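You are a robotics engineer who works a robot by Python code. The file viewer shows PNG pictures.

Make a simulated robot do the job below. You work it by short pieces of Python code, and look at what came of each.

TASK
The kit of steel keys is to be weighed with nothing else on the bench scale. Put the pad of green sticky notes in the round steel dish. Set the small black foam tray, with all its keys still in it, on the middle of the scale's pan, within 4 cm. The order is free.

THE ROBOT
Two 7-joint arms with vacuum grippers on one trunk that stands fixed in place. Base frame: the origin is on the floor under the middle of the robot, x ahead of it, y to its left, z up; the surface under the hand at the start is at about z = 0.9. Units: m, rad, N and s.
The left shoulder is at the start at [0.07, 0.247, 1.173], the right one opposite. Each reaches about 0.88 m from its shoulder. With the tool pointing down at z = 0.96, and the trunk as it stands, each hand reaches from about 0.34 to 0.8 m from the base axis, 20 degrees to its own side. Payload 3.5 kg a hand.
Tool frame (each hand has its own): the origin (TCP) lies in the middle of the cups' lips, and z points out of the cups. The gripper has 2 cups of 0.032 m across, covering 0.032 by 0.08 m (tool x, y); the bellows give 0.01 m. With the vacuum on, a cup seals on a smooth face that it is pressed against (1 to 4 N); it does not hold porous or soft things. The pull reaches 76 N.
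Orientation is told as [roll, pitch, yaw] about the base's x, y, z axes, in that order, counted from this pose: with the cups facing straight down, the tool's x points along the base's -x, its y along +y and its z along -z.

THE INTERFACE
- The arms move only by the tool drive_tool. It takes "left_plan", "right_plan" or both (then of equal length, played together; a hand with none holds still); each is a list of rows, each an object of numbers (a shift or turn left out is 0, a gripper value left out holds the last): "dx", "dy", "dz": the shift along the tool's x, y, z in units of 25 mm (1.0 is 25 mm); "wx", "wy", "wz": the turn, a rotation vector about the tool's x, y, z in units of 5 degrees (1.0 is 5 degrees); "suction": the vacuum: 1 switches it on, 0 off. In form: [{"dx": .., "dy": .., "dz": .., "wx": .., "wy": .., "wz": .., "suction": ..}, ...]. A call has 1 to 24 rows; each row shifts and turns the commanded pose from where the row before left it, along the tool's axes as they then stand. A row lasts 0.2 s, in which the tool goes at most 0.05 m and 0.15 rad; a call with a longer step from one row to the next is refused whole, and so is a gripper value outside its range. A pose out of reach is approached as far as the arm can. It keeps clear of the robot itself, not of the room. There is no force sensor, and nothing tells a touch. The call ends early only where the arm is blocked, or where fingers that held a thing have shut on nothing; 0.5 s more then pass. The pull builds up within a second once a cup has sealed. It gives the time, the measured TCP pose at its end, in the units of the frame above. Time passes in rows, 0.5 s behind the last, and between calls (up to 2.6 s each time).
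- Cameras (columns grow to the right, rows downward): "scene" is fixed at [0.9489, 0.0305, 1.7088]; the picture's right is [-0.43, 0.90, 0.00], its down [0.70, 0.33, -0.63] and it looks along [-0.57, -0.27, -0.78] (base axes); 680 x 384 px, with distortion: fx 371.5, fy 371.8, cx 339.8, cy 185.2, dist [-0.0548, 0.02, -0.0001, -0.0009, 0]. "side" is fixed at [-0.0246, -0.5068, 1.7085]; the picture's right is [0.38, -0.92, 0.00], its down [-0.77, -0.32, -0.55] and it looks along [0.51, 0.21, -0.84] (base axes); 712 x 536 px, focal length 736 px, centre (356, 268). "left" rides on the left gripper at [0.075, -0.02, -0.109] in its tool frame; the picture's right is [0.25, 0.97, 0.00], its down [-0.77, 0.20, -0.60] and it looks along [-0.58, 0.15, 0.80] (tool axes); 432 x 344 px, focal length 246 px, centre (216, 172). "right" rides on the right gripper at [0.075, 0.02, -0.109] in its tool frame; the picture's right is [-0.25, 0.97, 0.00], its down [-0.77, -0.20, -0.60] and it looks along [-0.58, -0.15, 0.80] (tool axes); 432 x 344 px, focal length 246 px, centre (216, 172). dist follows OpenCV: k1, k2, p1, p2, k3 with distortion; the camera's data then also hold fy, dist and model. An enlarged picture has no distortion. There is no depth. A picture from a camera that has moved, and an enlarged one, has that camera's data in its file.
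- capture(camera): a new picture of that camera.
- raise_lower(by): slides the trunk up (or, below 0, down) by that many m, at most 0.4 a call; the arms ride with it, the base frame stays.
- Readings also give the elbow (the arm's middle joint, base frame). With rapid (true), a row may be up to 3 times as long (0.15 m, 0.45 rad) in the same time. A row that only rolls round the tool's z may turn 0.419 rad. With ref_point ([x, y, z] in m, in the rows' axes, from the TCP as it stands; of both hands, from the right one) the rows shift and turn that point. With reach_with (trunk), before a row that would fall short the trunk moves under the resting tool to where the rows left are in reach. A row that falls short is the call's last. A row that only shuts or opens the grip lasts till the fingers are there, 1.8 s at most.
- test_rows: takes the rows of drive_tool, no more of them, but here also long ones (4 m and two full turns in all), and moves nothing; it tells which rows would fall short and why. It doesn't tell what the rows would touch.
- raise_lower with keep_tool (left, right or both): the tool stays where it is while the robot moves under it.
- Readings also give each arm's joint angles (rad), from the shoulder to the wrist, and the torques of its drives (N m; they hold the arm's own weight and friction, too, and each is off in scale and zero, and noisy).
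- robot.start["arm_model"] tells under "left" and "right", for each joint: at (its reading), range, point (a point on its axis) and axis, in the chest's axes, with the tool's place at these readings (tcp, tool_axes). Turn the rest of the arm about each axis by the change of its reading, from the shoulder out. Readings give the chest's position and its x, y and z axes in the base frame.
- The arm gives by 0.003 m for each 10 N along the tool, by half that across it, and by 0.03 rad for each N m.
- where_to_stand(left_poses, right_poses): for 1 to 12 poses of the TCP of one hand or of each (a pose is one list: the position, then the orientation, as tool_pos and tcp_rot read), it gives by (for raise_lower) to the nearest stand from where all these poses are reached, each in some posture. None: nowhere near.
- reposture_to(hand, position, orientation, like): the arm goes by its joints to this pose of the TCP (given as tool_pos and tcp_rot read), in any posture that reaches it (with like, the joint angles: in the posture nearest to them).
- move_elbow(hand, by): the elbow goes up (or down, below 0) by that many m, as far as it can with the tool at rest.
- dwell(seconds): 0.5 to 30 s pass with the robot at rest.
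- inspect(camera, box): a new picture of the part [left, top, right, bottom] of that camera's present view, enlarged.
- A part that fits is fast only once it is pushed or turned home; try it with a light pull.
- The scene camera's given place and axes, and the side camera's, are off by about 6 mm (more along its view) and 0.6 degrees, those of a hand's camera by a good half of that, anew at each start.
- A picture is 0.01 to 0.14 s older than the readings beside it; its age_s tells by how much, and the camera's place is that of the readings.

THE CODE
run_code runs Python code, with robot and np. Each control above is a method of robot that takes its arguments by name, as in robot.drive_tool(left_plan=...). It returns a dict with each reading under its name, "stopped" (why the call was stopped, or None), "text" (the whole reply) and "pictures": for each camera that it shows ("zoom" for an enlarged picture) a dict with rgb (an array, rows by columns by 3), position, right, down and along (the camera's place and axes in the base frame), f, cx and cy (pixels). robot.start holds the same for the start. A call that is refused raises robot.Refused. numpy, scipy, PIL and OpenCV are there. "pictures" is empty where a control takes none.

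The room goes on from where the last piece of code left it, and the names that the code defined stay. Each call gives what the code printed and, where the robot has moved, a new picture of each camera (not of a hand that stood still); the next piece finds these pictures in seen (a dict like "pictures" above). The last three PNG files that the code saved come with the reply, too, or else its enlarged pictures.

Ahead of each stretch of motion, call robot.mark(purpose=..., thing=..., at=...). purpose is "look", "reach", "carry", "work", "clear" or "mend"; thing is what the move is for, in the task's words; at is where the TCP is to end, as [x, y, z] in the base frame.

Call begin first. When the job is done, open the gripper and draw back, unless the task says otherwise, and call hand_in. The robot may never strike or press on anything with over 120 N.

Request:
begin()

```text
The code runs in /workdir/runs/start0.
clock: 0.0
left_tool_pos: [0.4575, -0.046, 1.1908]
left_tcp_rot: [-0.001, -0.001, 0.002]
left_joint angles: [2.646, -0.117, 0.956, 1.539, 0.782, -1.084, 0.199]
left_joint torques: [12.92, 7.88, 3.04, -5.96, 0.14, -0.04, -0.05]
left_elbow: [0.2525, 0.1801, 1.4742]
right_tool_pos: [0.4474, -0.4785, 1.1211]
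right_tcp_rot: [0.001, 0.0, 0.001]
right_joint angles: [2.62, -0.014, -0.874, 1.831, -0.642, -0.86, -0.284]
right_joint torques: [16.69, -4.67, -2.03, -6.15, 0.02, -0.02, 0.13]
right_elbow: [0.2672, -0.2644, 1.4733]
trunk travel left (down, up): [-0.669, 0.171]
chest position: [0.0002, -0.0008, 1.1733]
chest axes: [[1.0, 0.0, -0.0001], [0.0, 1.0, 0.0001], [0.0001, -0.0001, 1.0]]
at 0 s; pictures: scene, right, left, side
```

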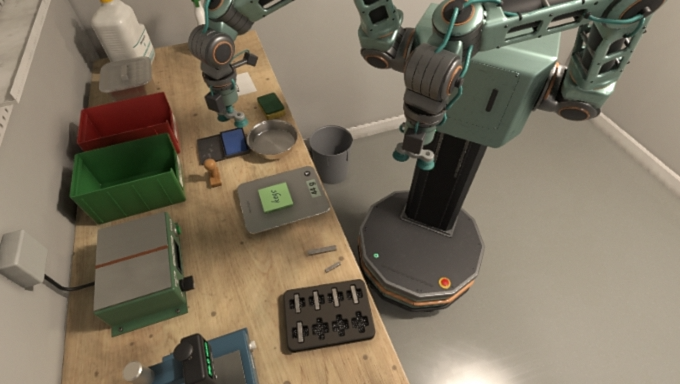

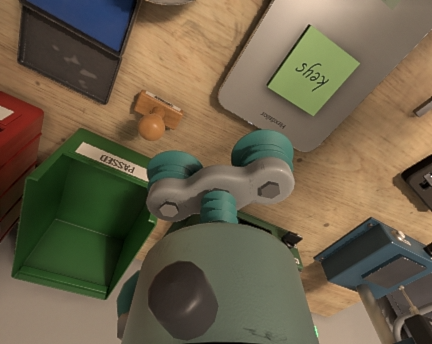

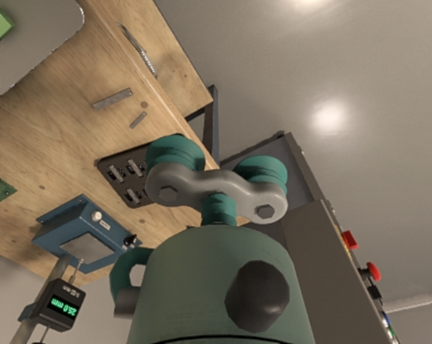

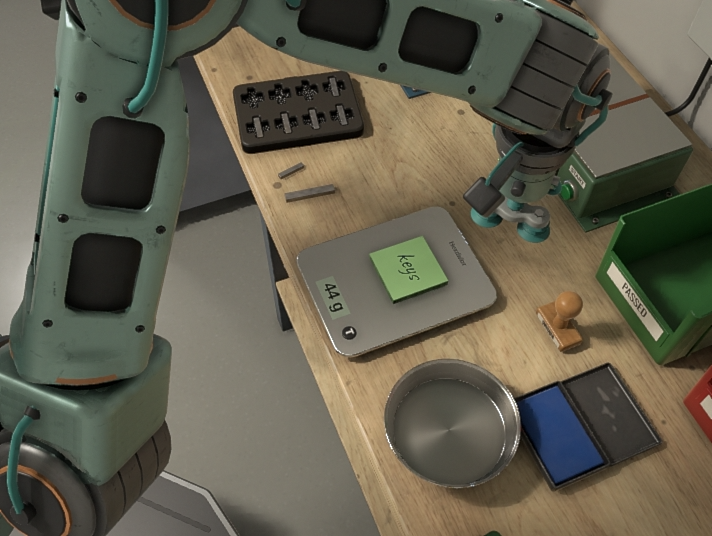

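```python
from PIL import Image
print(robot.start.keys())
print(robot.start['text'])
print(robot.start['arm_model'])
for k,p in robot.start['pictures'].items():
    print(k,{a:b for a,b in p.items() if a!='rgb'})
a=robot.inspect(camera="scene",box=[270,265,390,365])
b=robot.inspect(camera="side",box=[220,55,380,175])
c=robot.inspect(camera="side",box=[280,190,520,370])
print(a['text'])
for r in (a,b,c): print({a:b for a,b in r['pictures']['zoom'].items() if a!='rgb'}, r['pictures']['zoom']['rgb'].shape)
```

```text
dict_keys(['stopped', 'text', 'clock', 'left_tool_pos', 'left_tcp_rot', 'left_joint angles', 'left_joint torques', 'left_elbow', 'right_tool_pos', 'right_tcp_rot', 'right_joint angles', 'right_joint torques', 'right_elbow', 'trunk travel left (down, up)', 'chest position', 'chest axes', 'pictures', 'arm_model'])
clock: 0.0
left_tool_pos: [0.4575, -0.046, 1.1908]
left_tcp_rot: [-0.001, -0.001, 0.002]
left_joint angles: [2.646, -0.117, 0.956, 1.539, 0.782, -1.084, 0.199]
left_joint torques: [12.92, 7.88, 3.04, -5.96, 0.14, -0.04, -0.05]
left_elbow: [0.2525, 0.1801, 1.4742]
right_tool_pos: [0.4474, -0.4785, 1.1211]
right_tcp_rot: [0.001, 0.0, 0.001]
right_joint angles: [2.62, -0.014, -0.874, 1.831, -0.642, -0.86, -0.284]
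right_joint torques: [16.69, -4.67, -2.03, -6.15, 0.02, -0.02, 0.13]
right_elbow: [0.2672, -0.2644, 1.4733]
trunk travel left (down, up): [-0.669, 0.171]
chest position: [0.0002, -0.0008, 1.1733]
chest axes: [[1.0, 0.0, -0.0001], [0.0, 1.0, 0.0001], [0.0001, -0.0001, 1.0]]
{'left': {'at': [2.64574, -0.11764, 0.95714, 1.54008, 0.78243, -1.08437, 0.19914], 'range': [[-1.15192, 2.96706], [-0.40143, 2.56563], [-2.56563, 2.56563], [0.03491, 2.51327], [-1.46608, 1.46608], [-2.00713, 2.00713], [-3.00197, 3.00197]], 'point': [[0.0699, 0.1744, 0.0001], [0.0699, 0.2469, 0.0], [0.1205, 0.2343, 0.0937], [0.2529, 0.1797, 0.301], [0.3888, -0.0319, 0.2436], [0.4562, -0.0454, 0.2073], [0.4562, -0.0455, 0.1523]], 'axis': [[0.0, -1.0, 0.0001], [-0.8796, 0.0001, 0.4757], [-0.4724, 0.1173, -0.8735], [0.7513, 0.5718, -0.3295], [0.4581, -0.0923, 0.8841], [-0.1978, -0.9802, 0.0001], [-0.0002, 0.0001, 1.0]], 'slides': [False, False, False, False, False, False, False], 'tcp': [0.4562, -0.0455, 0.0173], 'tool_axes': [[-1.0, 0.0, -0.0002], [0.0, 1.0, -0.0001], [0.0002, -0.0001, -1.0]]}, 'right': {'at': [2.61887, -0.01379, -0.87493, 1.83015, -0.64211, -0.85992, -0.28484], 'range': [[-1.15192, 2.96706], [-0.40143, 2.56563], [-2.56563, 2.56563], [0.03491, 2.51327], [-1.46608, 1.46608], [-2.00713, 2.00713], [-3.00197, 3.00197]], 'point': [[0.0699, -0.174, 0.0001], [0.0699, -0.2465, 0.0001], [0.1233, -0.245, 0.093], [0.2656, -0.2654, 0.3], [0.3911, -0.462, 0.1898], [0.4476, -0.4785, 0.1391], [0.4476, -0.4785, 0.0841]], 'axis': [[0.0, -1.0, 0.0001], [0.8665, -0.0001, -0.4991], [0.499, 0.014, 0.8665], [0.6606, 0.641, -0.3908], [-0.6261, 0.1833, -0.7579], [-0.2811, -0.9597, 0.0001], [0.0001, -0.0002, -1.0]], 'slides': [False, False, False, False, False, False, False], 'tcp': [0.4476, -0.4786, -0.0509], 'tool_axes':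 [[-1.0, 0.0, -0.0001], [0.0, 1.0, -0.0002], [0.0001, -0.0002, -1.0]]}}
scene {'position': array([0.9489, 0.0305, 1.7088]), 'right': array([-0.4273,  0.9041,  0.    ]), 'down': array([ 0.7023,  0.3319, -0.6298]), 'along': array([-0.5694, -0.2691, -0.7768]), 'f': 371.5, 'cx': 339.8, 'cy': 185.2, 'fy': 371.8, 'dist': array([-0.0548,  0.02  , -0.0001, -0.0009,  0.    ]), 'model': 'radial', 'age_s': 0.058}
right {'position': array([ 0.3723, -0.4597,  1.2307]), 'right': array([2.543e-01, 9.671e-01, 5.000e-04]), 'down': array([ 0.7704, -0.203 ,  0.6043]), 'along': array([ 0.5845, -0.1533, -0.7968]), 'f': 246.2, 'cx': 216.0, 'cy': 172.0, 'age_s': 0.018}
left {'position': array([ 0.3818, -0.064 ,  1.2981]), 'right': array([-2.524e-01,  9.676e-01,  9.000e-04]), 'down': array([0.7714, 0.2006, 0.6039]), 'along': array([ 0.5842,  0.153 , -0.7971]), 'f': 246.2, 'cx': 216.0, 'cy': 172.0, 'age_s': 0.02}
side {'position': array([-0.0246, -0.5068,  1.7085]), 'right': array([ 0.3838, -0.9234,  0.    ]), 'down': array([-0.7721, -0.3209, -0.5486]), 'along': array([ 0.5066,  0.2106, -0.8361]), 'f': 736.3, 'cx': 356.0, 'cy': 268.0, 'age_s': 0.062}
3.77 times; it has an f, cx and cy of its own
{'position': array([0.9489, 0.0305, 1.7088]), 'right': array([-0.4273,  0.9041,  0.    ]), 'down': array([ 0.7023,  0.3319, -0.6298]), 'along': array([-0.5694, -0.2691, -0.7768]), 'f': 1399.5, 'cx': 376.9, 'cy': -301.1, 'age_s': 0.058} (385, 680, 3)
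{'position': array([-0.0246, -0.5068,  1.7085]), 'right': array([ 0.3838, -0.9234,  0.    ]), 'down': array([-0.7721, -0.3209, -0.5486]), 'along': array([ 0.5066,  0.2106, -0.8361]), 'f': 3276.6, 'cx': 605.2, 'cy': 948.9, 'age_s': 0.062} (536, 712, 3)
{'position': array([-0.0246, -0.5068,  1.7085]), 'right': array([ 0.3838, -0.9234,  0.    ]), 'down': array([-0.7721, -0.3209, -0.5486]), 'along': array([ 0.5066,  0.2106, -0.8361]), 'f': 2184.4, 'cx': 225.5, 'cy': 232.4, 'age_s': 0.062} (536, 712, 3)
at 0 s; pictures: 002_zoom.png, 003_zoom.png, 004_zoom.png
```

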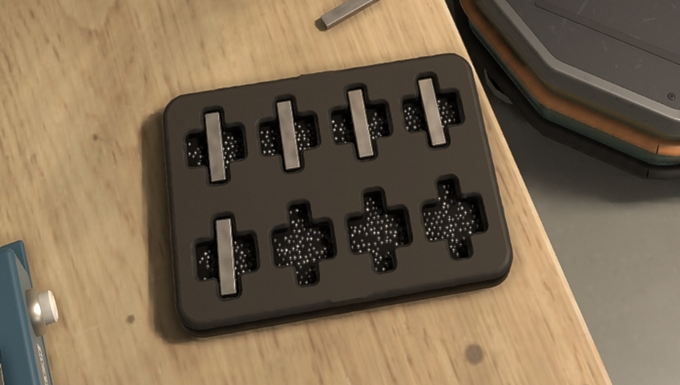

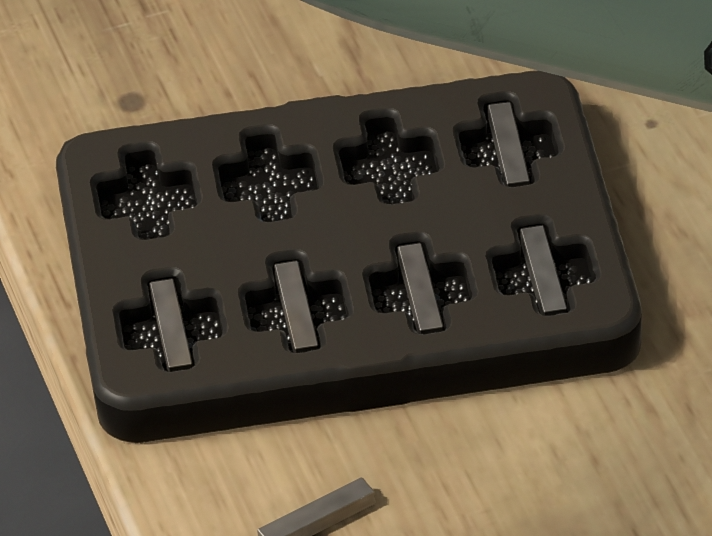

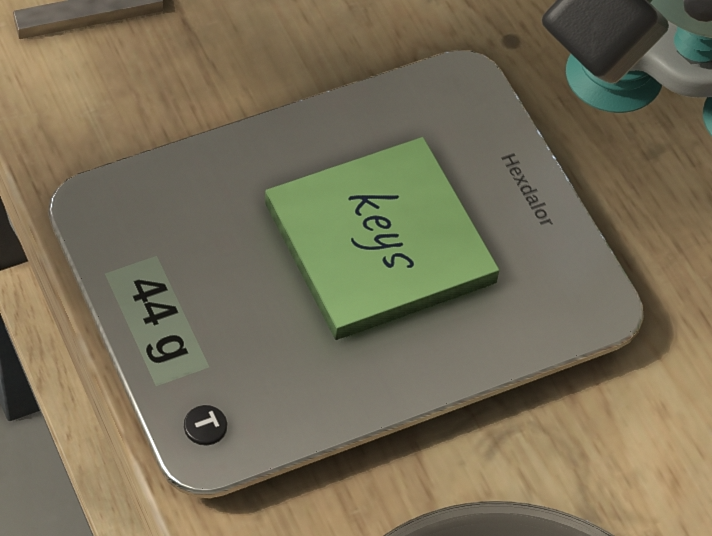

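```python
import cv2
from scipy.spatial.transform import Rotation as Rot
def ray(p,u,v):
    if 'dist' in p:
        K=np.array([[p['f'],0,p['cx']],[0,p['fy'],p['cy']],[0,0,1]])
        x,y=cv2.undistortPoints(np.array([[[u,v]]],float),K,np.array(p['dist']))[0,0]
    else:
        x=(u-p['cx'])/p['f'];y=(v-p['cy'])/p['f']
    d=np.array(p['along'])+x*np.array(p['right'])+y*np.array(p['down'])
    return np.array(p['position']),d/np.linalg.norm(d)
def onz(p,u,v,z):
    o,d=ray(p,u,v);return o+d*(z-o[2])/d[2]
def tri(*obs):
    A=np.zeros((3,3));b=np.zeros(3);rs=[]
    for p,u,v in obs:
        o,d=ray(p,u,v);M=np.eye(3)-np.outer(d,d);A+=M;b+=M@o;rs.append((o,M))
    X=np.linalg.solve(A,b)
    return X,[round(float(np.linalg.norm(M@(X-o))),4) for o,M in rs]
def proj(p,X):
    X=np.atleast_2d(X)-p['position']
    z=X@p['along'];x=X@p['right']/z;y=X@p['down']/z
    if 'dist' in p:
        k1,k2,p1,p2,k3=p['dist'];r2=x*x+y*y;k=1+k1*r2+k2*r2*r2
        x,y=x*k+2*p1*x*y+p2*(r2+2*x*x),y*k+p1*(r2+2*y*y)+2*p2*x*y
        return np.stack([x*p['f']+p['cx'],y*p['fy']+p['cy']],-1)
    return np.stack([x*p['f']+p['cx'],y*p['f']+p['cy']],-1)
def ortho(p,x0,x1,y0,y1,z,res=0.0005):
    xs=np.arange(x1,x0,-res);ys=np.arange(y1,y0,-res)
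    X,Y=np.meshgrid(xs,ys,indexing='ij')
    uv=proj(p,np.stack([X.ravel(),Y.ravel(),np.full(X.size,z)],-1)).reshape(*X.shape,2).astype(np.float32)
    return cv2.remap(np.ascontiguousarray(p['rgb']),uv[...,0],uv[...,1],cv2.INTER_CUBIC)
np.set_printoptions(precision=4,suppress=True)
Ztr_sc=a['pictures']['zoom'];Ztr_sd=b['pictures']['zoom'];Zsc_sd=c['pictures']['zoom']
S=robot.start['pictures']
# keys
for n,(u1,v1),(u2,v2) in [('k1',(431,111),(171,324)),('k2',(360,123),(296,305)),('k3',(288,135),(421,287)),('k4',(215,147),(543,269)),('k5',(226,257),(509,143)),('knot',(474,354),(130,102)),('knot2',(130,319),(651,124))]:
    print(n,*tri((Ztr_sc,u1,v1),(Ztr_sd,u2,v2)))
d=robot.inspect(camera="scene",box=[220,155,350,245]);Zsc_sc=d['pictures']['zoom']
d=robot.inspect(camera="scene",box=[215,105,325,170]);Zd_sc=d['pictures']['zoom']
d=robot.inspect(camera="side",box=[360,345,560,495]);Zd_sd=d['pictures']['zoom']
```

```text
k1 [ 0.6334 -0.08    0.9118] [0.0028, 0.0028]
k2 [ 0.6578 -0.1147  0.9114] [0.0031, 0.0031]
k3 [ 0.6821 -0.1496  0.9108] [0.0033, 0.0033]
k4 [ 0.7063 -0.1843  0.9104] [0.0038, 0.0038]
k5 [ 0.7582 -0.1487  0.9094] [0.0033, 0.0033]
knot [ 0.7416 -0.0063  0.8918] [0.0025, 0.0025]
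knot2 [ 0.8054 -0.1839  0.8909] [0.0041, 0.0041]
at 0 s; pictures: 005_zoom.png, 006_zoom.png, 007_zoom.png
```

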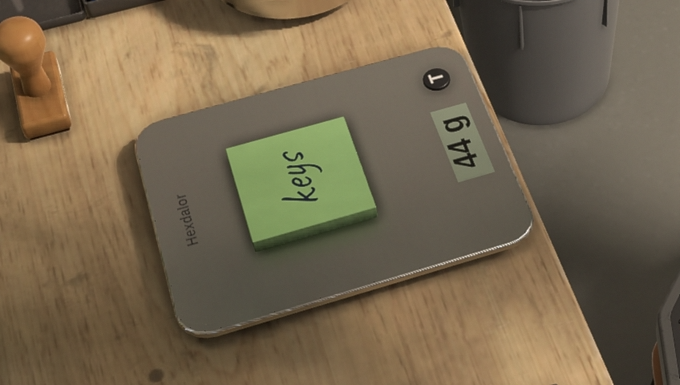

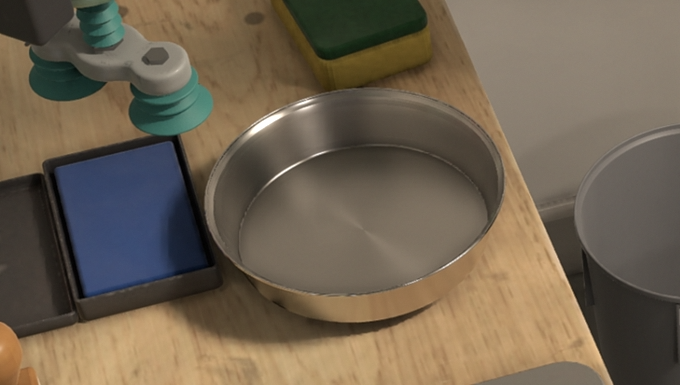

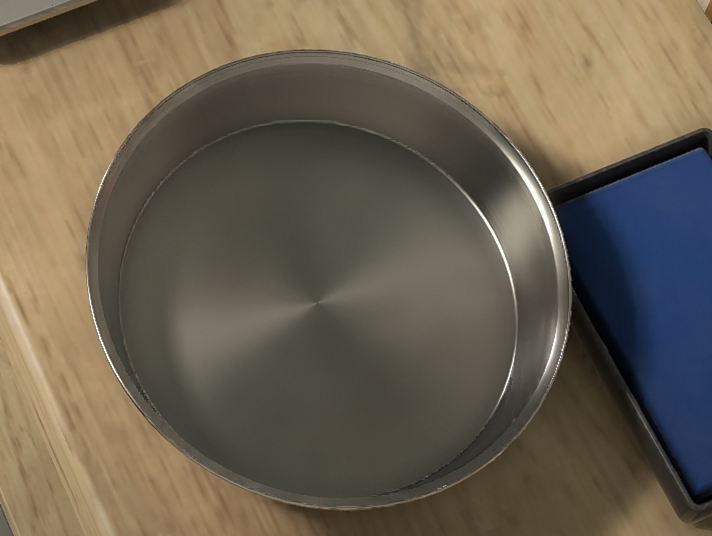

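```python
d=robot.inspect(camera="right",box=[210,0,410,160]);Zsc_r=d['pictures']['zoom']
d=robot.inspect(camera="left",box=[70,75,200,215]);Ztr_l=d['pictures']['zoom']
d=robot.inspect(camera="left",box=[0,0,170,135]);Zsc_l=d['pictures']['zoom']
```

```text
at 0 s; pictures: 008_zoom.png, 009_zoom.png, 010_zoom.png
```

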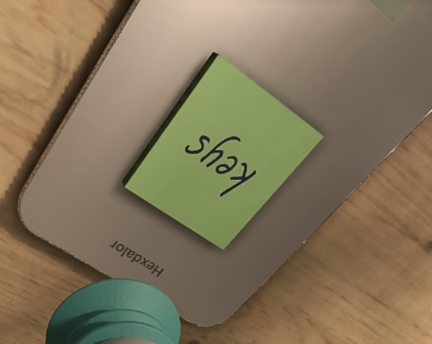

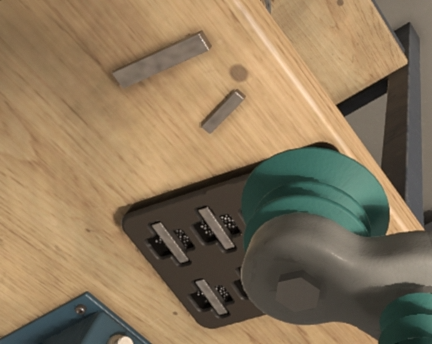

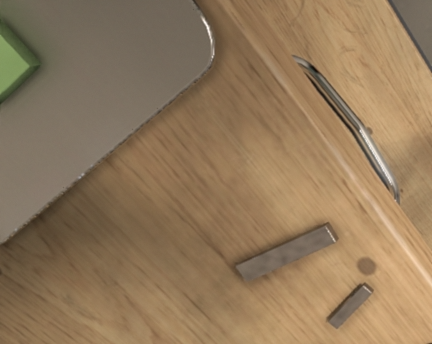

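```python
d=robot.inspect(camera="scene",box=[285,230,375,290]);Zb_sc=d['pictures']['zoom']
d=robot.inspect(camera="side",box=[245,135,365,225]);Zb_sd=d['pictures']['zoom']
d=robot.inspect(camera="scene",box=[110,280,420,384]);Zw_sc=d['pictures']['zoom']
```

```text
at 0 s; pictures: 011_zoom.png, 012_zoom.png, 013_zoom.png
```

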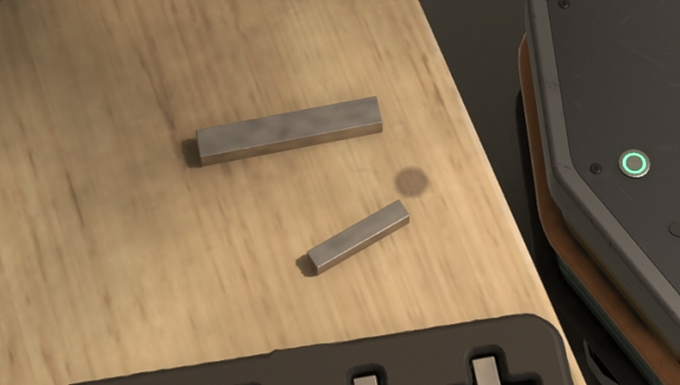

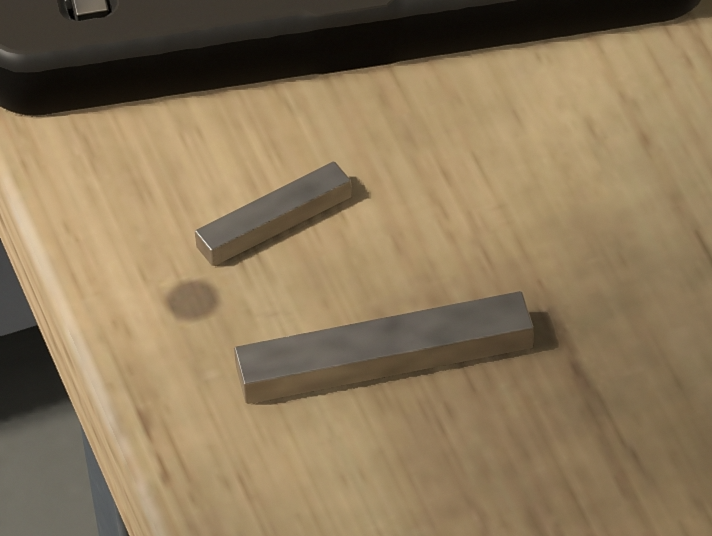

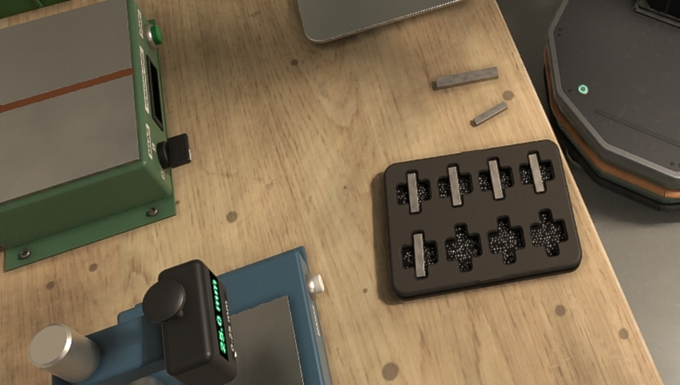

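```python
d=robot.inspect(camera="scene",box=[380,125,450,180]);Zhl_sc=d['pictures']['zoom']
d=robot.inspect(camera="scene",box=[200,90,270,135]);Zhr_sc=d['pictures']['zoom']
d=robot.inspect(camera="side",box=[450,165,570,255]);Zhr_sd=d['pictures']['zoom']
def circ(c,r,n=60):
    t=np.linspace(0,2*np.pi,n);return np.array(c)+np.stack([r*np.cos(t),r*np.sin(t),0*t],-1)
def draw(p,polys,fn=None,col=(255,0,0),sc=1):
    im=np.ascontiguousarray(p['rgb']).copy()
    if sc!=1: im=cv2.resize(im,None,fx=sc,fy=sc,interpolation=cv2.INTER_CUBIC)
    for P in polys:
        uv=(proj(p,P)+.5)*sc-.5
        cv2.polylines(im,[np.round(uv*16).astype(np.int32)],False,col,1,cv2.LINE_AA,4)
    if fn: Image.fromarray(im).save(fn)
    return im
L0=np.array(robot.start['left_tool_pos']);R0=np.array(robot.start['right_tool_pos'])
for p,T,fn in [(Zhl_sc,L0,'a.png'),(Zhr_sc,R0,'b.png'),(Zhr_sd,R0,'c.png')]:
    draw(p,[circ(T+[0,s*.024,0],.016) for s in(-1,1)],fn)
    print(proj(p,np.array([T+[0,s*.024,0] for s in(-1,1)])))
```

```text
[[247.9441 230.6889]
 [417.1436 286.3136]]
[[283.2085 246.7868]
 [424.4419 295.466 ]]
[[501.0418 351.7904]
 [225.3656 264.5551]]
at 0 s; pictures: a.png, b.png, c.png
```

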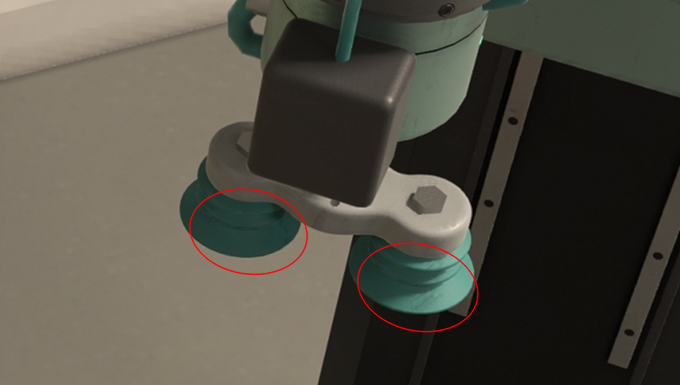

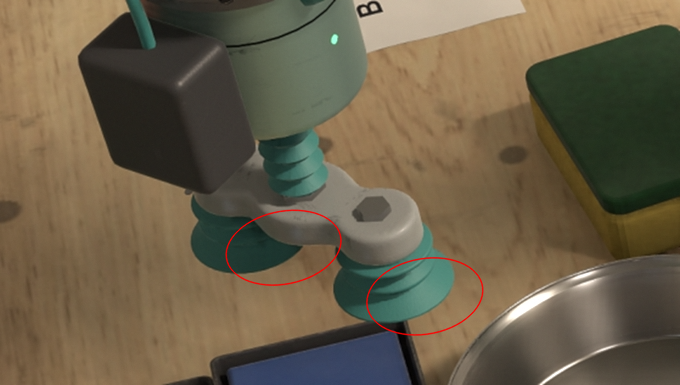

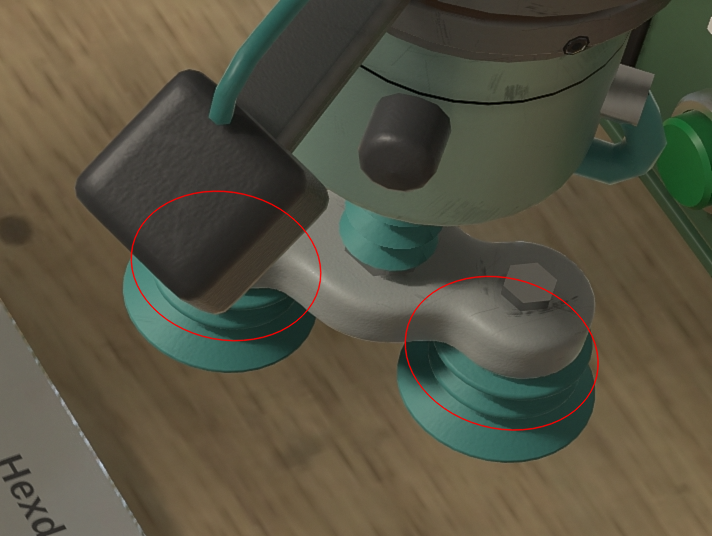

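```python
from scipy.optimize import least_squares
OBS={
'A':[('side',Zsc_sd,265,189),('scene',Zsc_sc,377,208),('right',Zsc_r,324,135),('left',Zsc_l,31,66)],
'B':[('side',Zsc_sd,423,138),('scene',Zsc_sc,253,243),('right',Zsc_r,224,250)],
'C':[('side',Zsc_sd,498,270),('scene',Zsc_sc,226,148),('right',Zsc_r,125,183)],
'D':[('side',Zsc_sd,335,329),('scene',Zsc_sc,344,117),('right',Zsc_r,218,53)],
'T':[('side',Zsc_sd,205,422),('scene',Zsc_sc,435,77)],
'kn0':[('side',Zb_sd,191,299),('scene',Zb_sc,411,182),('left',Ztr_l,239,73)],
'kn1':[('scene',Ztr_sc,474,354),('side',Ztr_sd,130,102)],
'kn2':[('scene',Ztr_sc,130,319),('side',Ztr_sd,651,124),('left',Ztr_l,175,313)],
'kn3':[('side',Zsc_sd,511,41),('scene',Zsc_sc,156,376)],
'dish':[('side',Zd_sd,318,302),('scene',Zd_sc,363,229)],
'l1':[('side',Zb_sd,235,347),('scene',Zb_sc,382,123),('left',Zsc_l,335,241)],
'l2':[('side',Zb_sd,245,384),('scene',Zb_sc,377,97),('left',Zsc_l,325,225)],
'l3':[('side',Zb_sd,522,292),('scene',Zb_sc,201,157),('left',Zsc_l,245,281)],
'l4':[('side',Zb_sd,533,327),('scene',Zb_sc,196,130),('left',Zsc_l,235,266)],
'k1':[('scene',Ztr_sc,431,111),('side',Ztr_sd,171,324)],
'k2':[('scene',Ztr_sc,360,123),('side',Ztr_sd,296,305)],
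'k3':[('scene',Ztr_sc,288,135),('side',Ztr_sd,421,287),('left',Ztr_l,216,228)],
'k4':[('scene',Ztr_sc,215,147),('side',Ztr_sd,543,269),('left',Ztr_l,170,243)],
'k5':[('scene',Ztr_sc,226,257),('side',Ztr_sd,509,143),('left',Ztr_l,211,297)],
}
KN=[('scene',Zhl_sc,240,214,L0+[0,-.024,0]),('scene',Zhl_sc,412,269,L0+[0,.024,0]),
('scene',Zhr_sc,248,234,R0+[0,-.024,0]),('scene',Zhr_sc,394,283,R0+[0,.024,0]),
('side',Zhr_sd,496,384,R0+[0,-.024,0]),('side',Zhr_sd,219,296,R0+[0,.024,0])]
CAMS=['scene','side','left','right']
def corr(p,c6):
    M=np.stack([p['right'],p['down'],p['along']],1)
    M2=M@Rot.from_rotvec(c6[3:]).as_matrix()
    q=dict(p);q['position']=p['position']+M@c6[:3];q['right'],q['down'],q['along']=M2.T
    return q
def BA():
    global CC,PT
    names=list(OBS)
    X0=np.concatenate([np.zeros(24)]+[tri(*[o[1:] for o in OBS[n]])[0] for n in names])
    def res(x):
        C={c:x[6*i:6*i+6] for i,c in enumerate(CAMS)};r=[]
        P={n:x[24+3*i:27+3*i] for i,n in enumerate(names)}
        def e(c,p,u,v,X,s):
            q=corr(p,C[c]);dist=(X-q['position'])@q['along']
            return (proj(q,X)[0]-[u,v])*dist/q['f']/s
        for n in names:
            for o in OBS[n]: r+=list(e(*o,P[n],.0005))
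        for k in KN: r+=list(e(*k,.0008))
        for c in CAMS:
            s=1 if c in('scene','side') else .55
            r+=list(C[c]/(s*np.array([.004,.004,.007,.007,.007,.007])))
        zs=np.array([P[n][2] for n in names if n.startswith('kn')]);r+=list((zs-zs.mean())/.0003)
        return np.array(r)
    s=least_squares(res,X0,loss='soft_l1')
    CC={c:s.x[6*i:6*i+6] for i,c in enumerate(CAMS)}
    PT={n:s.x[24+3*i:27+3*i] for i,n in enumerate(names)}
    print('rms',np.sqrt(np.mean(s.fun**2)),np.abs(s.fun).max())
    for c in CC: print(c,CC[c])
    for n in PT: print(n,PT[n])
BA()
for i,j in ['AB','BC','CD','DA']: print(i,j,np.linalg.norm(PT[i]-PT[j]),np.degrees(np.arctan2(*(PT[j]-PT[i])[1::-1])))
```

```text
rms 0.47159197575489564 2.0261562762358354
scene [-0.0003  0.001   0.0103 -0.0026  0.0056  0.007 ]
side [-0.0021 -0.0002  0.0026  0.007   0.0047 -0.0012]
left [-0.0018 -0.0025 -0.0041  0.0053 -0.0031 -0.    ]
right [ 0.0002  0.0002  0.0001  0.0007 -0.0003  0.0001]
A [ 0.4841 -0.3161  0.9275]
B [ 0.5374 -0.3701  0.9278]
C [ 0.483  -0.4233  0.928 ]
D [ 0.4303 -0.3699  0.927 ]
T [ 0.3719 -0.3358  0.921 ]
kn0 [ 0.5612 -0.145   0.9003]
kn1 [ 0.7438 -0.0074  0.9004]
kn2 [ 0.8054 -0.1829  0.9003]
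kn3 [ 0.6259 -0.3851  0.9003]
dish [ 0.3042 -0.4867  0.9119]
l1 [ 0.5466 -0.1642  0.9074]
l2 [ 0.5375 -0.1709  0.9074]
l3 [ 0.5881 -0.2199  0.9078]
l4 [ 0.5791 -0.2264  0.9079]
k1 [ 0.637  -0.0793  0.9182]
k2 [ 0.6608 -0.1137  0.9182]
k3 [ 0.6845 -0.1484  0.918 ]
k4 [ 0.7082 -0.1828  0.9181]
k5 [ 0.7593 -0.1481  0.918 ]
A B 0.07595471296703542 -45.35389561691088
B C 0.07612361267486616 -135.65414780288114
C D 0.07505773649135573 134.63911796163254
D A 0.07611609999006787 45.02542266920151
at 0 s; pictures: none, as the robot has not moved
```

```python
def C(c,p): return corr(p,CC[c])
def ortho2(p,c,ang,w,h,z,res=0.0004,grid=True):
    # picture right = direction ang, up = ang+90
    e1=np.array([np.cos(ang),np.sin(ang),0]);e2=np.array([-np.sin(ang),np.cos(ang),0])
    us=np.arange(-w/2,w/2,res);vs=np.arange(h/2,-h/2,-res)
    U,V=np.meshgrid(us,vs)
    X=np.array([c[0],c[1],z])+U[...,None]*e1+V[...,None]*e2
    uv=proj(p,X.reshape(-1,3)).reshape(*U.shape,2).astype(np.float32)
    im=cv2.remap(np.ascontiguousarray(p['rgb']),uv[...,0],uv[...,1],cv2.INTER_CUBIC)
    im=(255*(im/255.)**.65).astype(np.uint8)
    if grid:
        for u in np.arange(-.2,.2,.01):
            for v in np.arange(-.2,.2,.01):
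                cv2.circle(im,(int(round((u+w/2)/res)),int(round((h/2-v)/res))),2 if abs(u)<1e-6 or abs(v)<1e-6 else 1,(255,0,0) if abs(u)<1e-6 or abs(v)<1e-6 else (0,255,255),-1)
    return im
e=PT['k4']-PT['k1'];at=np.arctan2(e[1],e[0]);print(np.degrees(at))
ct=(PT['k1']+PT['k5'])/2;print(ct,np.linalg.norm(PT['k5']-PT['k4']),np.linalg.norm(e)/3)
Image.fromarray(np.hstack([ortho2(C(c,p),ct,at,.22,.18,.921,.0003) for c,p in[('side',Ztr_sd),('scene',Ztr_sc)]])).save('a.png')
cp=np.mean([PT[k] for k in 'ABCD'],0);print(cp)
Image.fromarray(np.hstack([ortho2(C(c,p),cp,np.radians(-45.3),.28,.22,.919) for c,p in[('side',Zsc_sd),('scene',Zsc_sc)]])).save('b.png')
Image.fromarray(np.hstack([ortho2(C(c,p),PT['dish'],0,.2,.2,.94,.0003) for c,p in[('side',Zd_sd),('scene',Zd_sc)]])).save('c.png')
```

```text
-55.45928272908902
[ 0.6981 -0.1137  0.9181] 0.061760241141229584 0.04187661717187106
[ 0.4837 -0.3698  0.9276]
at 0 s; pictures: a.png, b.png, c.png
```

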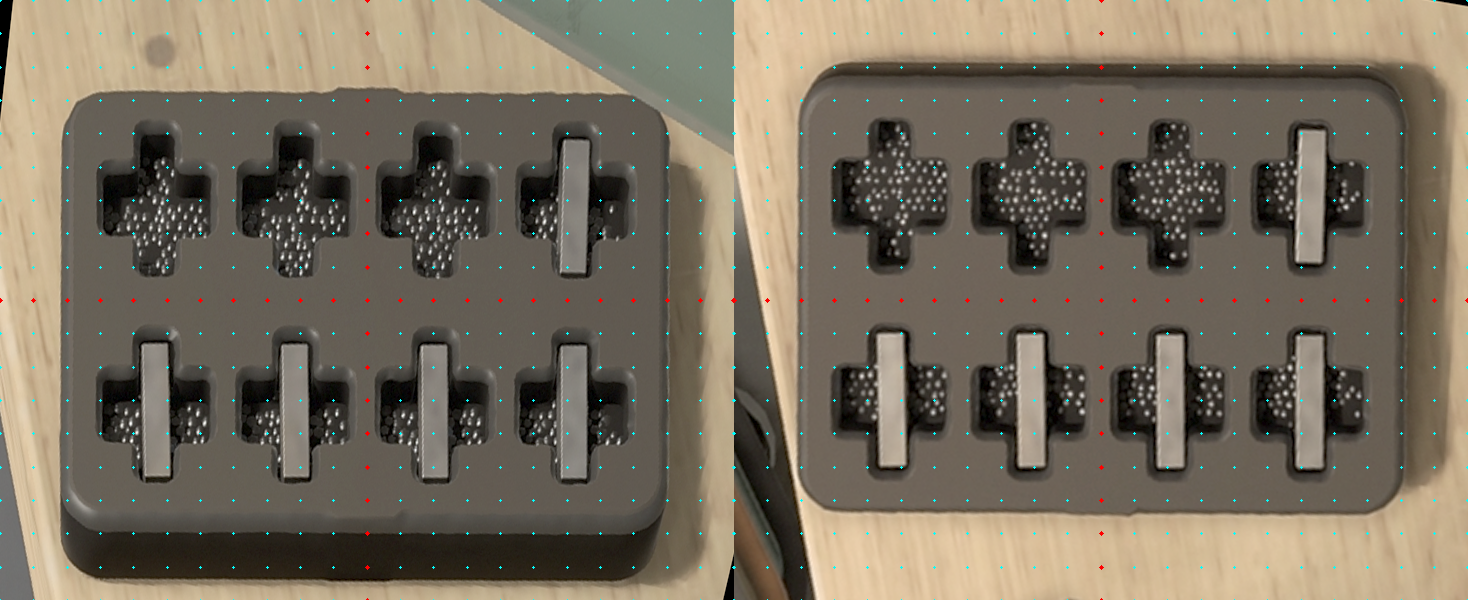

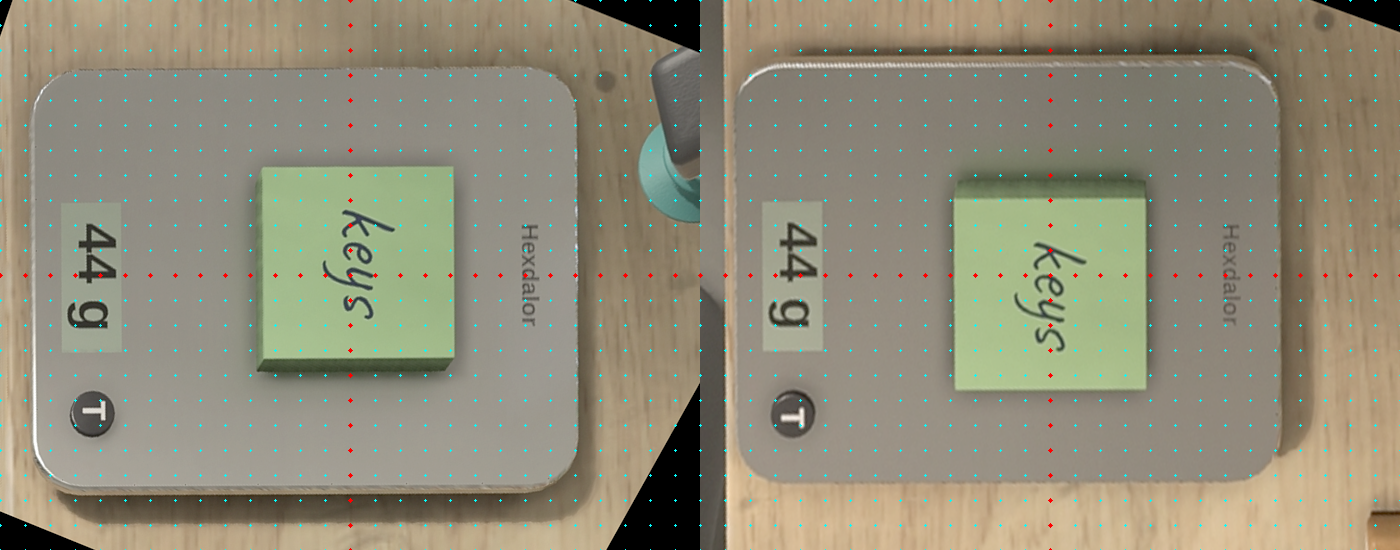

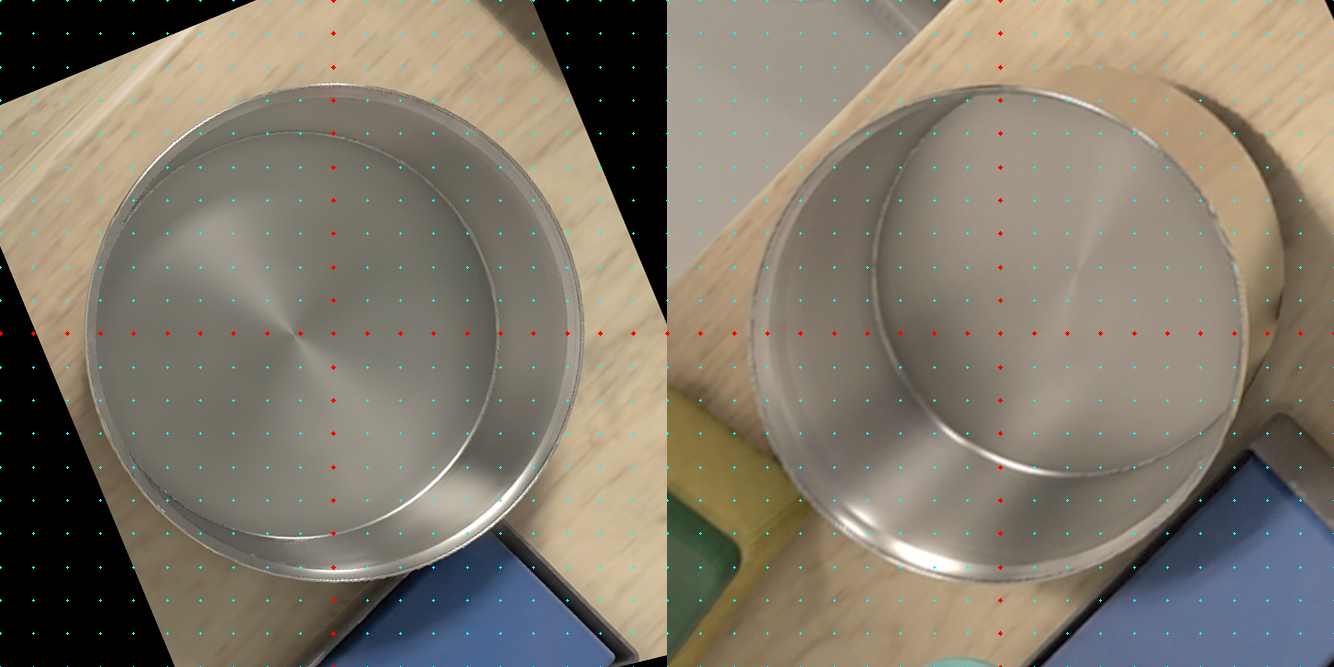

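```python
RD=np.diag([-1.,1,-1])
def Rm(rpy): return Rot.from_euler('xyz',rpy).as_matrix()@RD
CMD={h:(np.array(robot.start[h+'_tool_pos']),Rm(robot.start[h+'_tcp_rot'])) for h in('left','right')}
def rows_for(start,poses):
    p,R=start;out=[]
    for q,Q in poses:
        d=R.T@(np.array(q)-p)/.025;w=Rot.from_matrix(R.T@Q).as_rotvec()/np.radians(5)
        out.append(dict(zip(['dx','dy','dz','wx','wy','wz'],map(float,[*d,*w]))));p,R=np.array(q),Q
    return out
def P(x,y,z,yaw=0): return (np.array([x,y,z],float),Rm([0,0,np.radians(yaw)]))
eu=np.array([np.cos(at),np.sin(at),0]);g=ct+.022*eu;print(g)
route=[P(.4837,-.3698,.98),P(.4837,-.3698,.923),P(.4837,-.3698,.98),P(.3042,-.4867,.98),P(.3042,-.4867,.92),P(.3042,-.4867,1.0),
P(g[0],g[1],.99,34.5),P(g[0],g[1],.92,34.5),P(g[0],g[1],.98,34.5),P(.5,-.386,.98,44.7),P(.5,-.386,.94,44.7),P(.5,-.386,1.08,44.7)]
print(robot.test_rows(right_plan=rows_for(CMD['right'],route))['text'])
print(robot.test_rows(left_plan=rows_for(CMD['left'],route[6:]))['text'])
```

```text
[ 0.7106 -0.1318  0.9181]
every row is in reach
left hand would fall short: row 1, 2, 3, 4, 5, 6 (row 1: the arm would meet the robot's body; short by 0.216 m and 0.401 rad; no clear posture reaches the last pose from here; with reach_with the robot looks for a place from which the rows are in reach)
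at 0 s; pictures: scene, side
```

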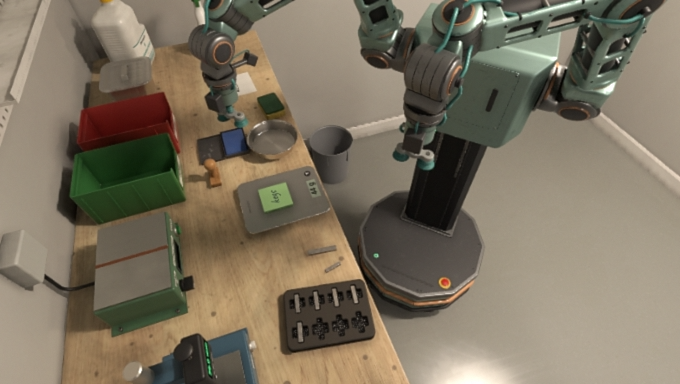

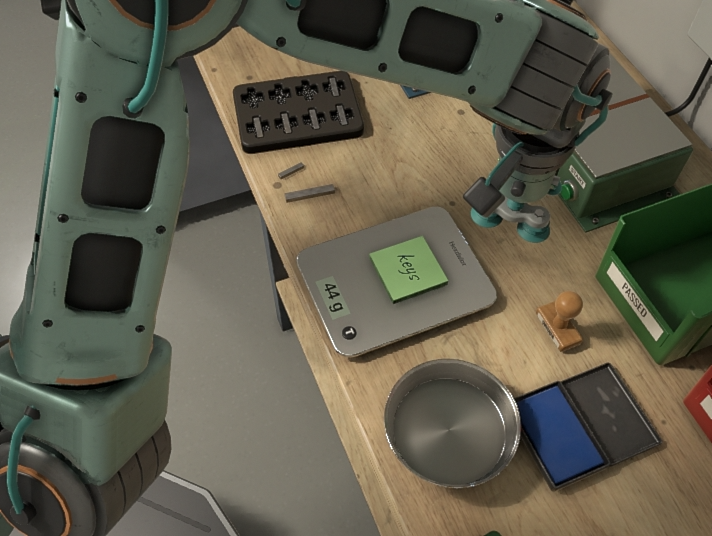

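```python
from scipy.interpolate import BSpline
from scipy.spatial.transform import Slerp
def path(hand,ctrl,Rend,n,rspan=(0,1)):
    p0,R0_=CMD[hand];pts=np.array([p0]+[np.array(c,float) for c in ctrl])
    k=min(2,len(pts)-1)
    t=np.r_[[0]*k,np.linspace(0,1,len(pts)-k+1),[1]*k]
    X=BSpline(t,pts,k)(np.linspace(0,1,600))
    s=np.r_[0,np.cumsum(np.linalg.norm(np.diff(X,axis=0),axis=1))];s/=s[-1]
    f=(1-np.cos(np.pi*np.arange(1,n+1)/n))/2
    sl=Slerp([0,1],Rot.from_matrix([R0_,Rend]))
    return [(np.array([np.interp(a,s,X[:,i]) for i in range(3)]),sl(np.clip((a-rspan[0])/(rspan[1]-rspan[0]),0,1)).as_matrix()) for a in f]
def go(hand,poses,suc=None):
    global last
    rows=rows_for(CMD[hand],poses)
    for i,v in (suc or {}).items(): rows[i]['suction']=v
    last=robot.drive_tool(**{hand+'_plan':rows})
    CMD[hand]=poses[-1]
    print(last['text']);print('stopped',last['stopped'],'err',np.array(last[hand+'_tool_pos'])-poses[-1][0])
    return last
robot.mark(purpose="reach",thing="pad of green sticky notes",at=[float(cp[0]),float(cp[1]),.923])
go('right',path('right',[[cp[0],cp[1],1.04],[cp[0],cp[1],.965]],Rm([0,0,0]),8))
hp=last['pictures'].get('right') or robot.capture(camera='right')['pictures']['right']
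draw(hp,[np.array([PT[k] for k in 'ABCDA'])],'a.png',sc=2);
```

```text
clock: 2.1
left_tool_pos: [0.4577, -0.0462, 1.1907]
left_tcp_rot: [-0.001, -0.001, 0.002]
left_joint angles: [2.646, -0.119, 0.956, 1.539, 0.782, -1.084, 0.199]
left_joint torques: [12.31, 8.08, 2.96, -5.79, 0.07, -0.07, -0.06]
left_elbow: [0.2538, 0.1762, 1.4736]
right_tool_pos: [0.4838, -0.3709, 0.9669]
right_tcp_rot: [0.001, 0.0, 0.001]
right_joint angles: [2.36, -0.124, -0.593, 1.965, -0.548, -0.461, -0.11]
right_joint torques: [20.39, -1.7, -1.71, -3.32, 0.19, 0.1, 0.19]
right_elbow: [0.3412, -0.2214, 1.411]
right joints allow a turn about the tool's z of: [3.316, -2.967]
trunk travel left (down, up): [-0.669, 0.171]
chest position: [0.0001, -0.0008, 1.1733]
chest axes: [[1.0, 0.0, -0.0001], [0.0, 1.0, 0.0002], [0.0001, -0.0002, 1.0]]
stopped None err [ 0.0001 -0.0011  0.0019]
at 2 s; pictures: scene, right, side, a.png
```

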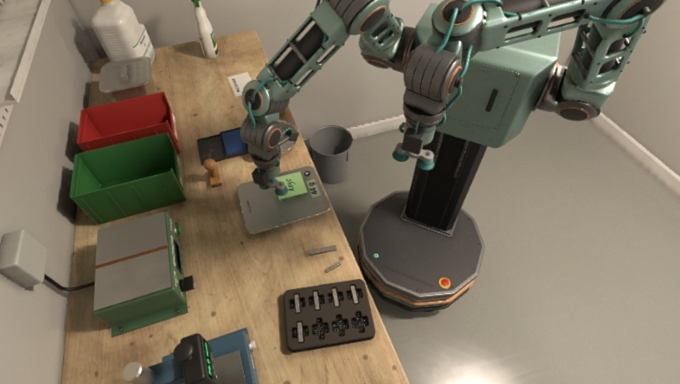

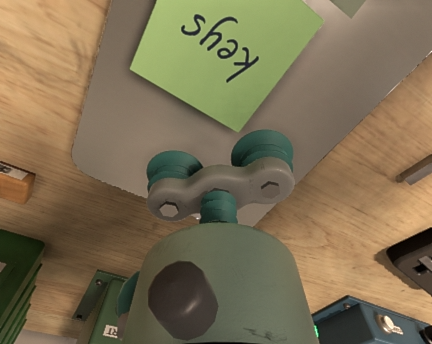

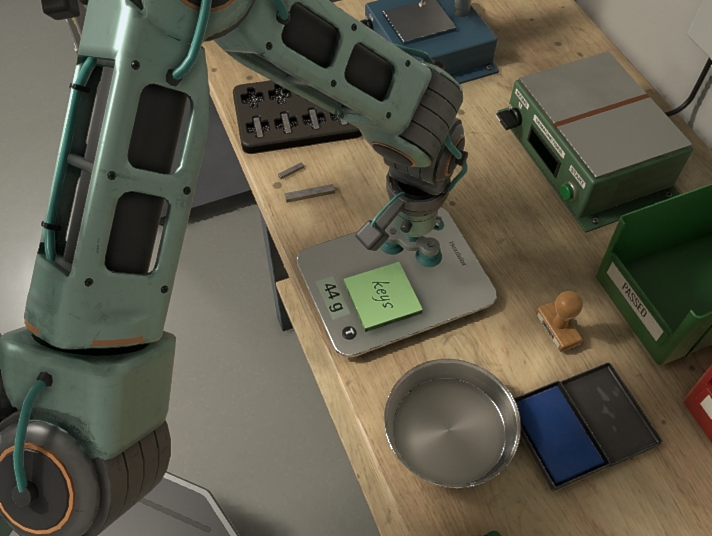

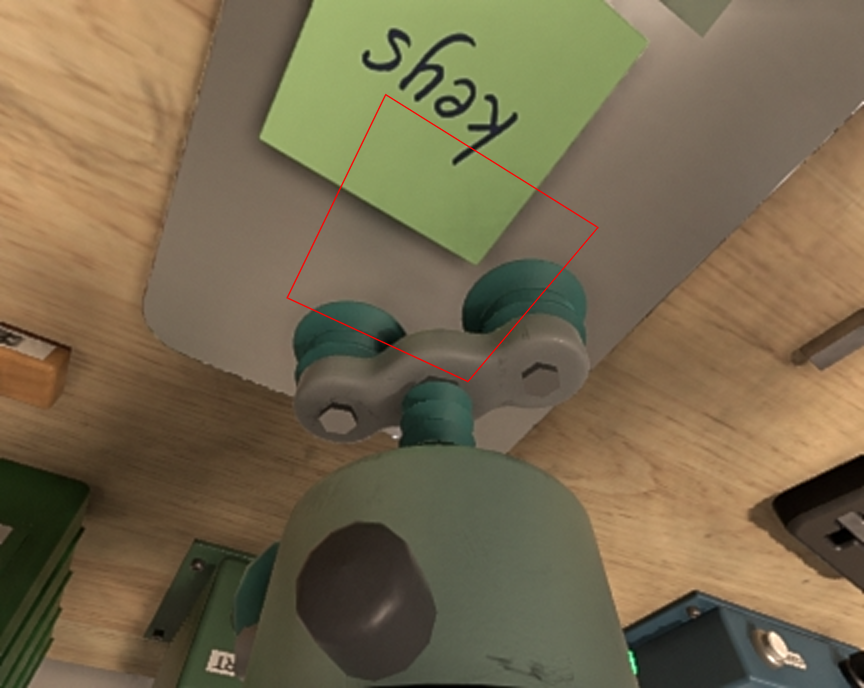

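```python
z1=robot.inspect(camera="side",box=[280,190,520,370])['pictures']['zoom']
z2=robot.inspect(camera="scene",box=[220,155,350,245])['pictures']['zoom']
r=robot.capture(camera='right');hp2=r['pictures']['right'];print(r['text'])
for n,(u,v) in dict(A=(648,43),B=(475,264),C=(260,137)).items(): print(n,onz(hp,u/2-.25,v/2-.25,.9276))
Image.fromarray(z1['rgb']).save('a.png');Image.fromarray(z2['rgb']).save('b.png');draw(hp2,[],'c.png',sc=2);
```

```text
taken
A [ 0.4359 -0.3006  0.9276]
B [ 0.4871 -0.3566  0.9276]
C [ 0.4317 -0.408   0.9276]
at 2 s; pictures: a.png, b.png, c.png
```

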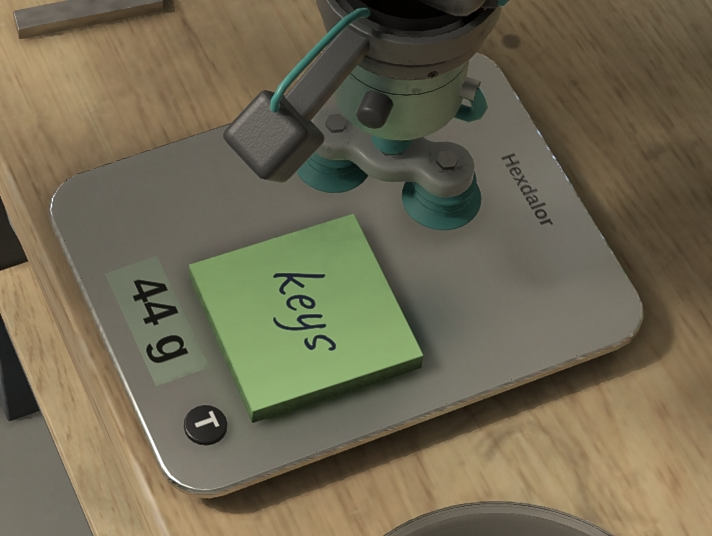

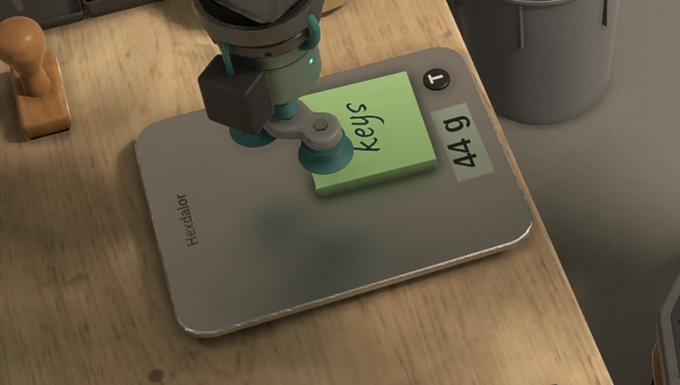

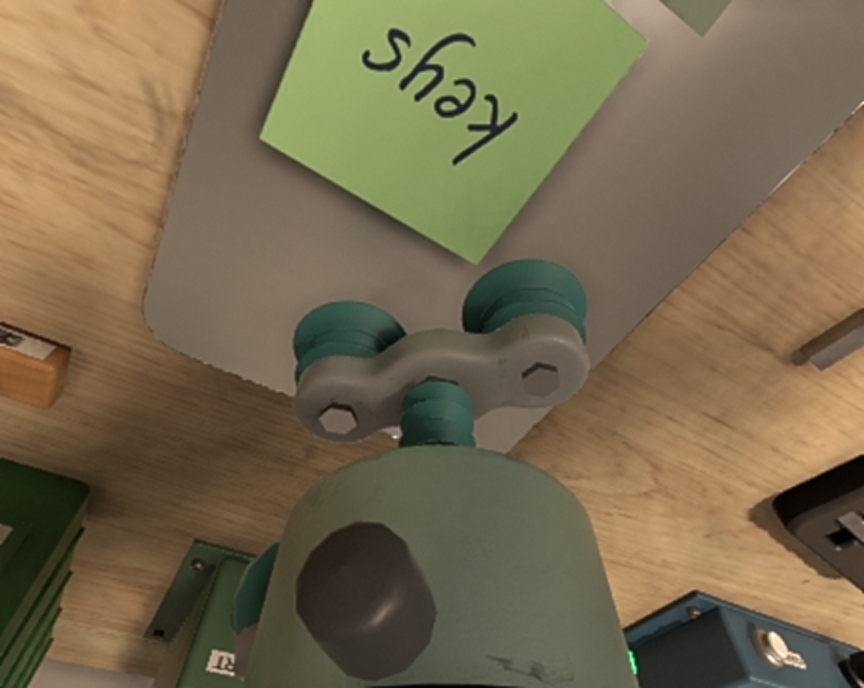

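```python
s1=C('side',z1);s2=C('scene',z2)
print(tri((s1,189,265),(s2,437,160),(hp2,323.75,21.25)))
print(tri((s1,353,214),(s2,317,189),(hp2,237.25,131.75)))
print(tri((s1,423,356),(hp2,129.75,68.25)))
print(tri((s1,252,412),(s2,407,71)))
Q=np.array([onz(s1,u,v,.9276) for u,v in[(189,265),(353,214),(423,356),(252,412)]]);print(Q,Q.mean(0))
T=np.array(last['right_tool_pos'])
draw(s1,[circ(T+[0,s*.024,0],.016) for s in(-1,1)],'a.png')
draw(hp2,[circ(T+[0,s*.024,0],.016) for s in(-1,1)],'b.png',sc=2);
print(hp['position'],hp2['position'])
```

```text
(array([ 0.436 , -0.3006,  0.9269]), [0.0004, 0.0002, 0.0002])
(array([ 0.4869, -0.3563,  0.9277]), [0.0001, 0.0003, 0.0004])
(array([ 0.4317, -0.4079,  0.9276]), [0.0, 0.0])
(array([ 0.38  , -0.3523,  0.9274]), [0.0003, 0.0003])
[[ 0.4356 -0.3012  0.9276]
 [ 0.4869 -0.3562  0.9276]
 [ 0.4316 -0.4079  0.9276]
 [ 0.3801 -0.3526  0.9276]] [ 0.4335 -0.3545  0.9276]
[ 0.4076 -0.3503  1.0758] [ 0.4076 -0.3503  1.0758]
at 2 s; pictures: a.png, b.png
```

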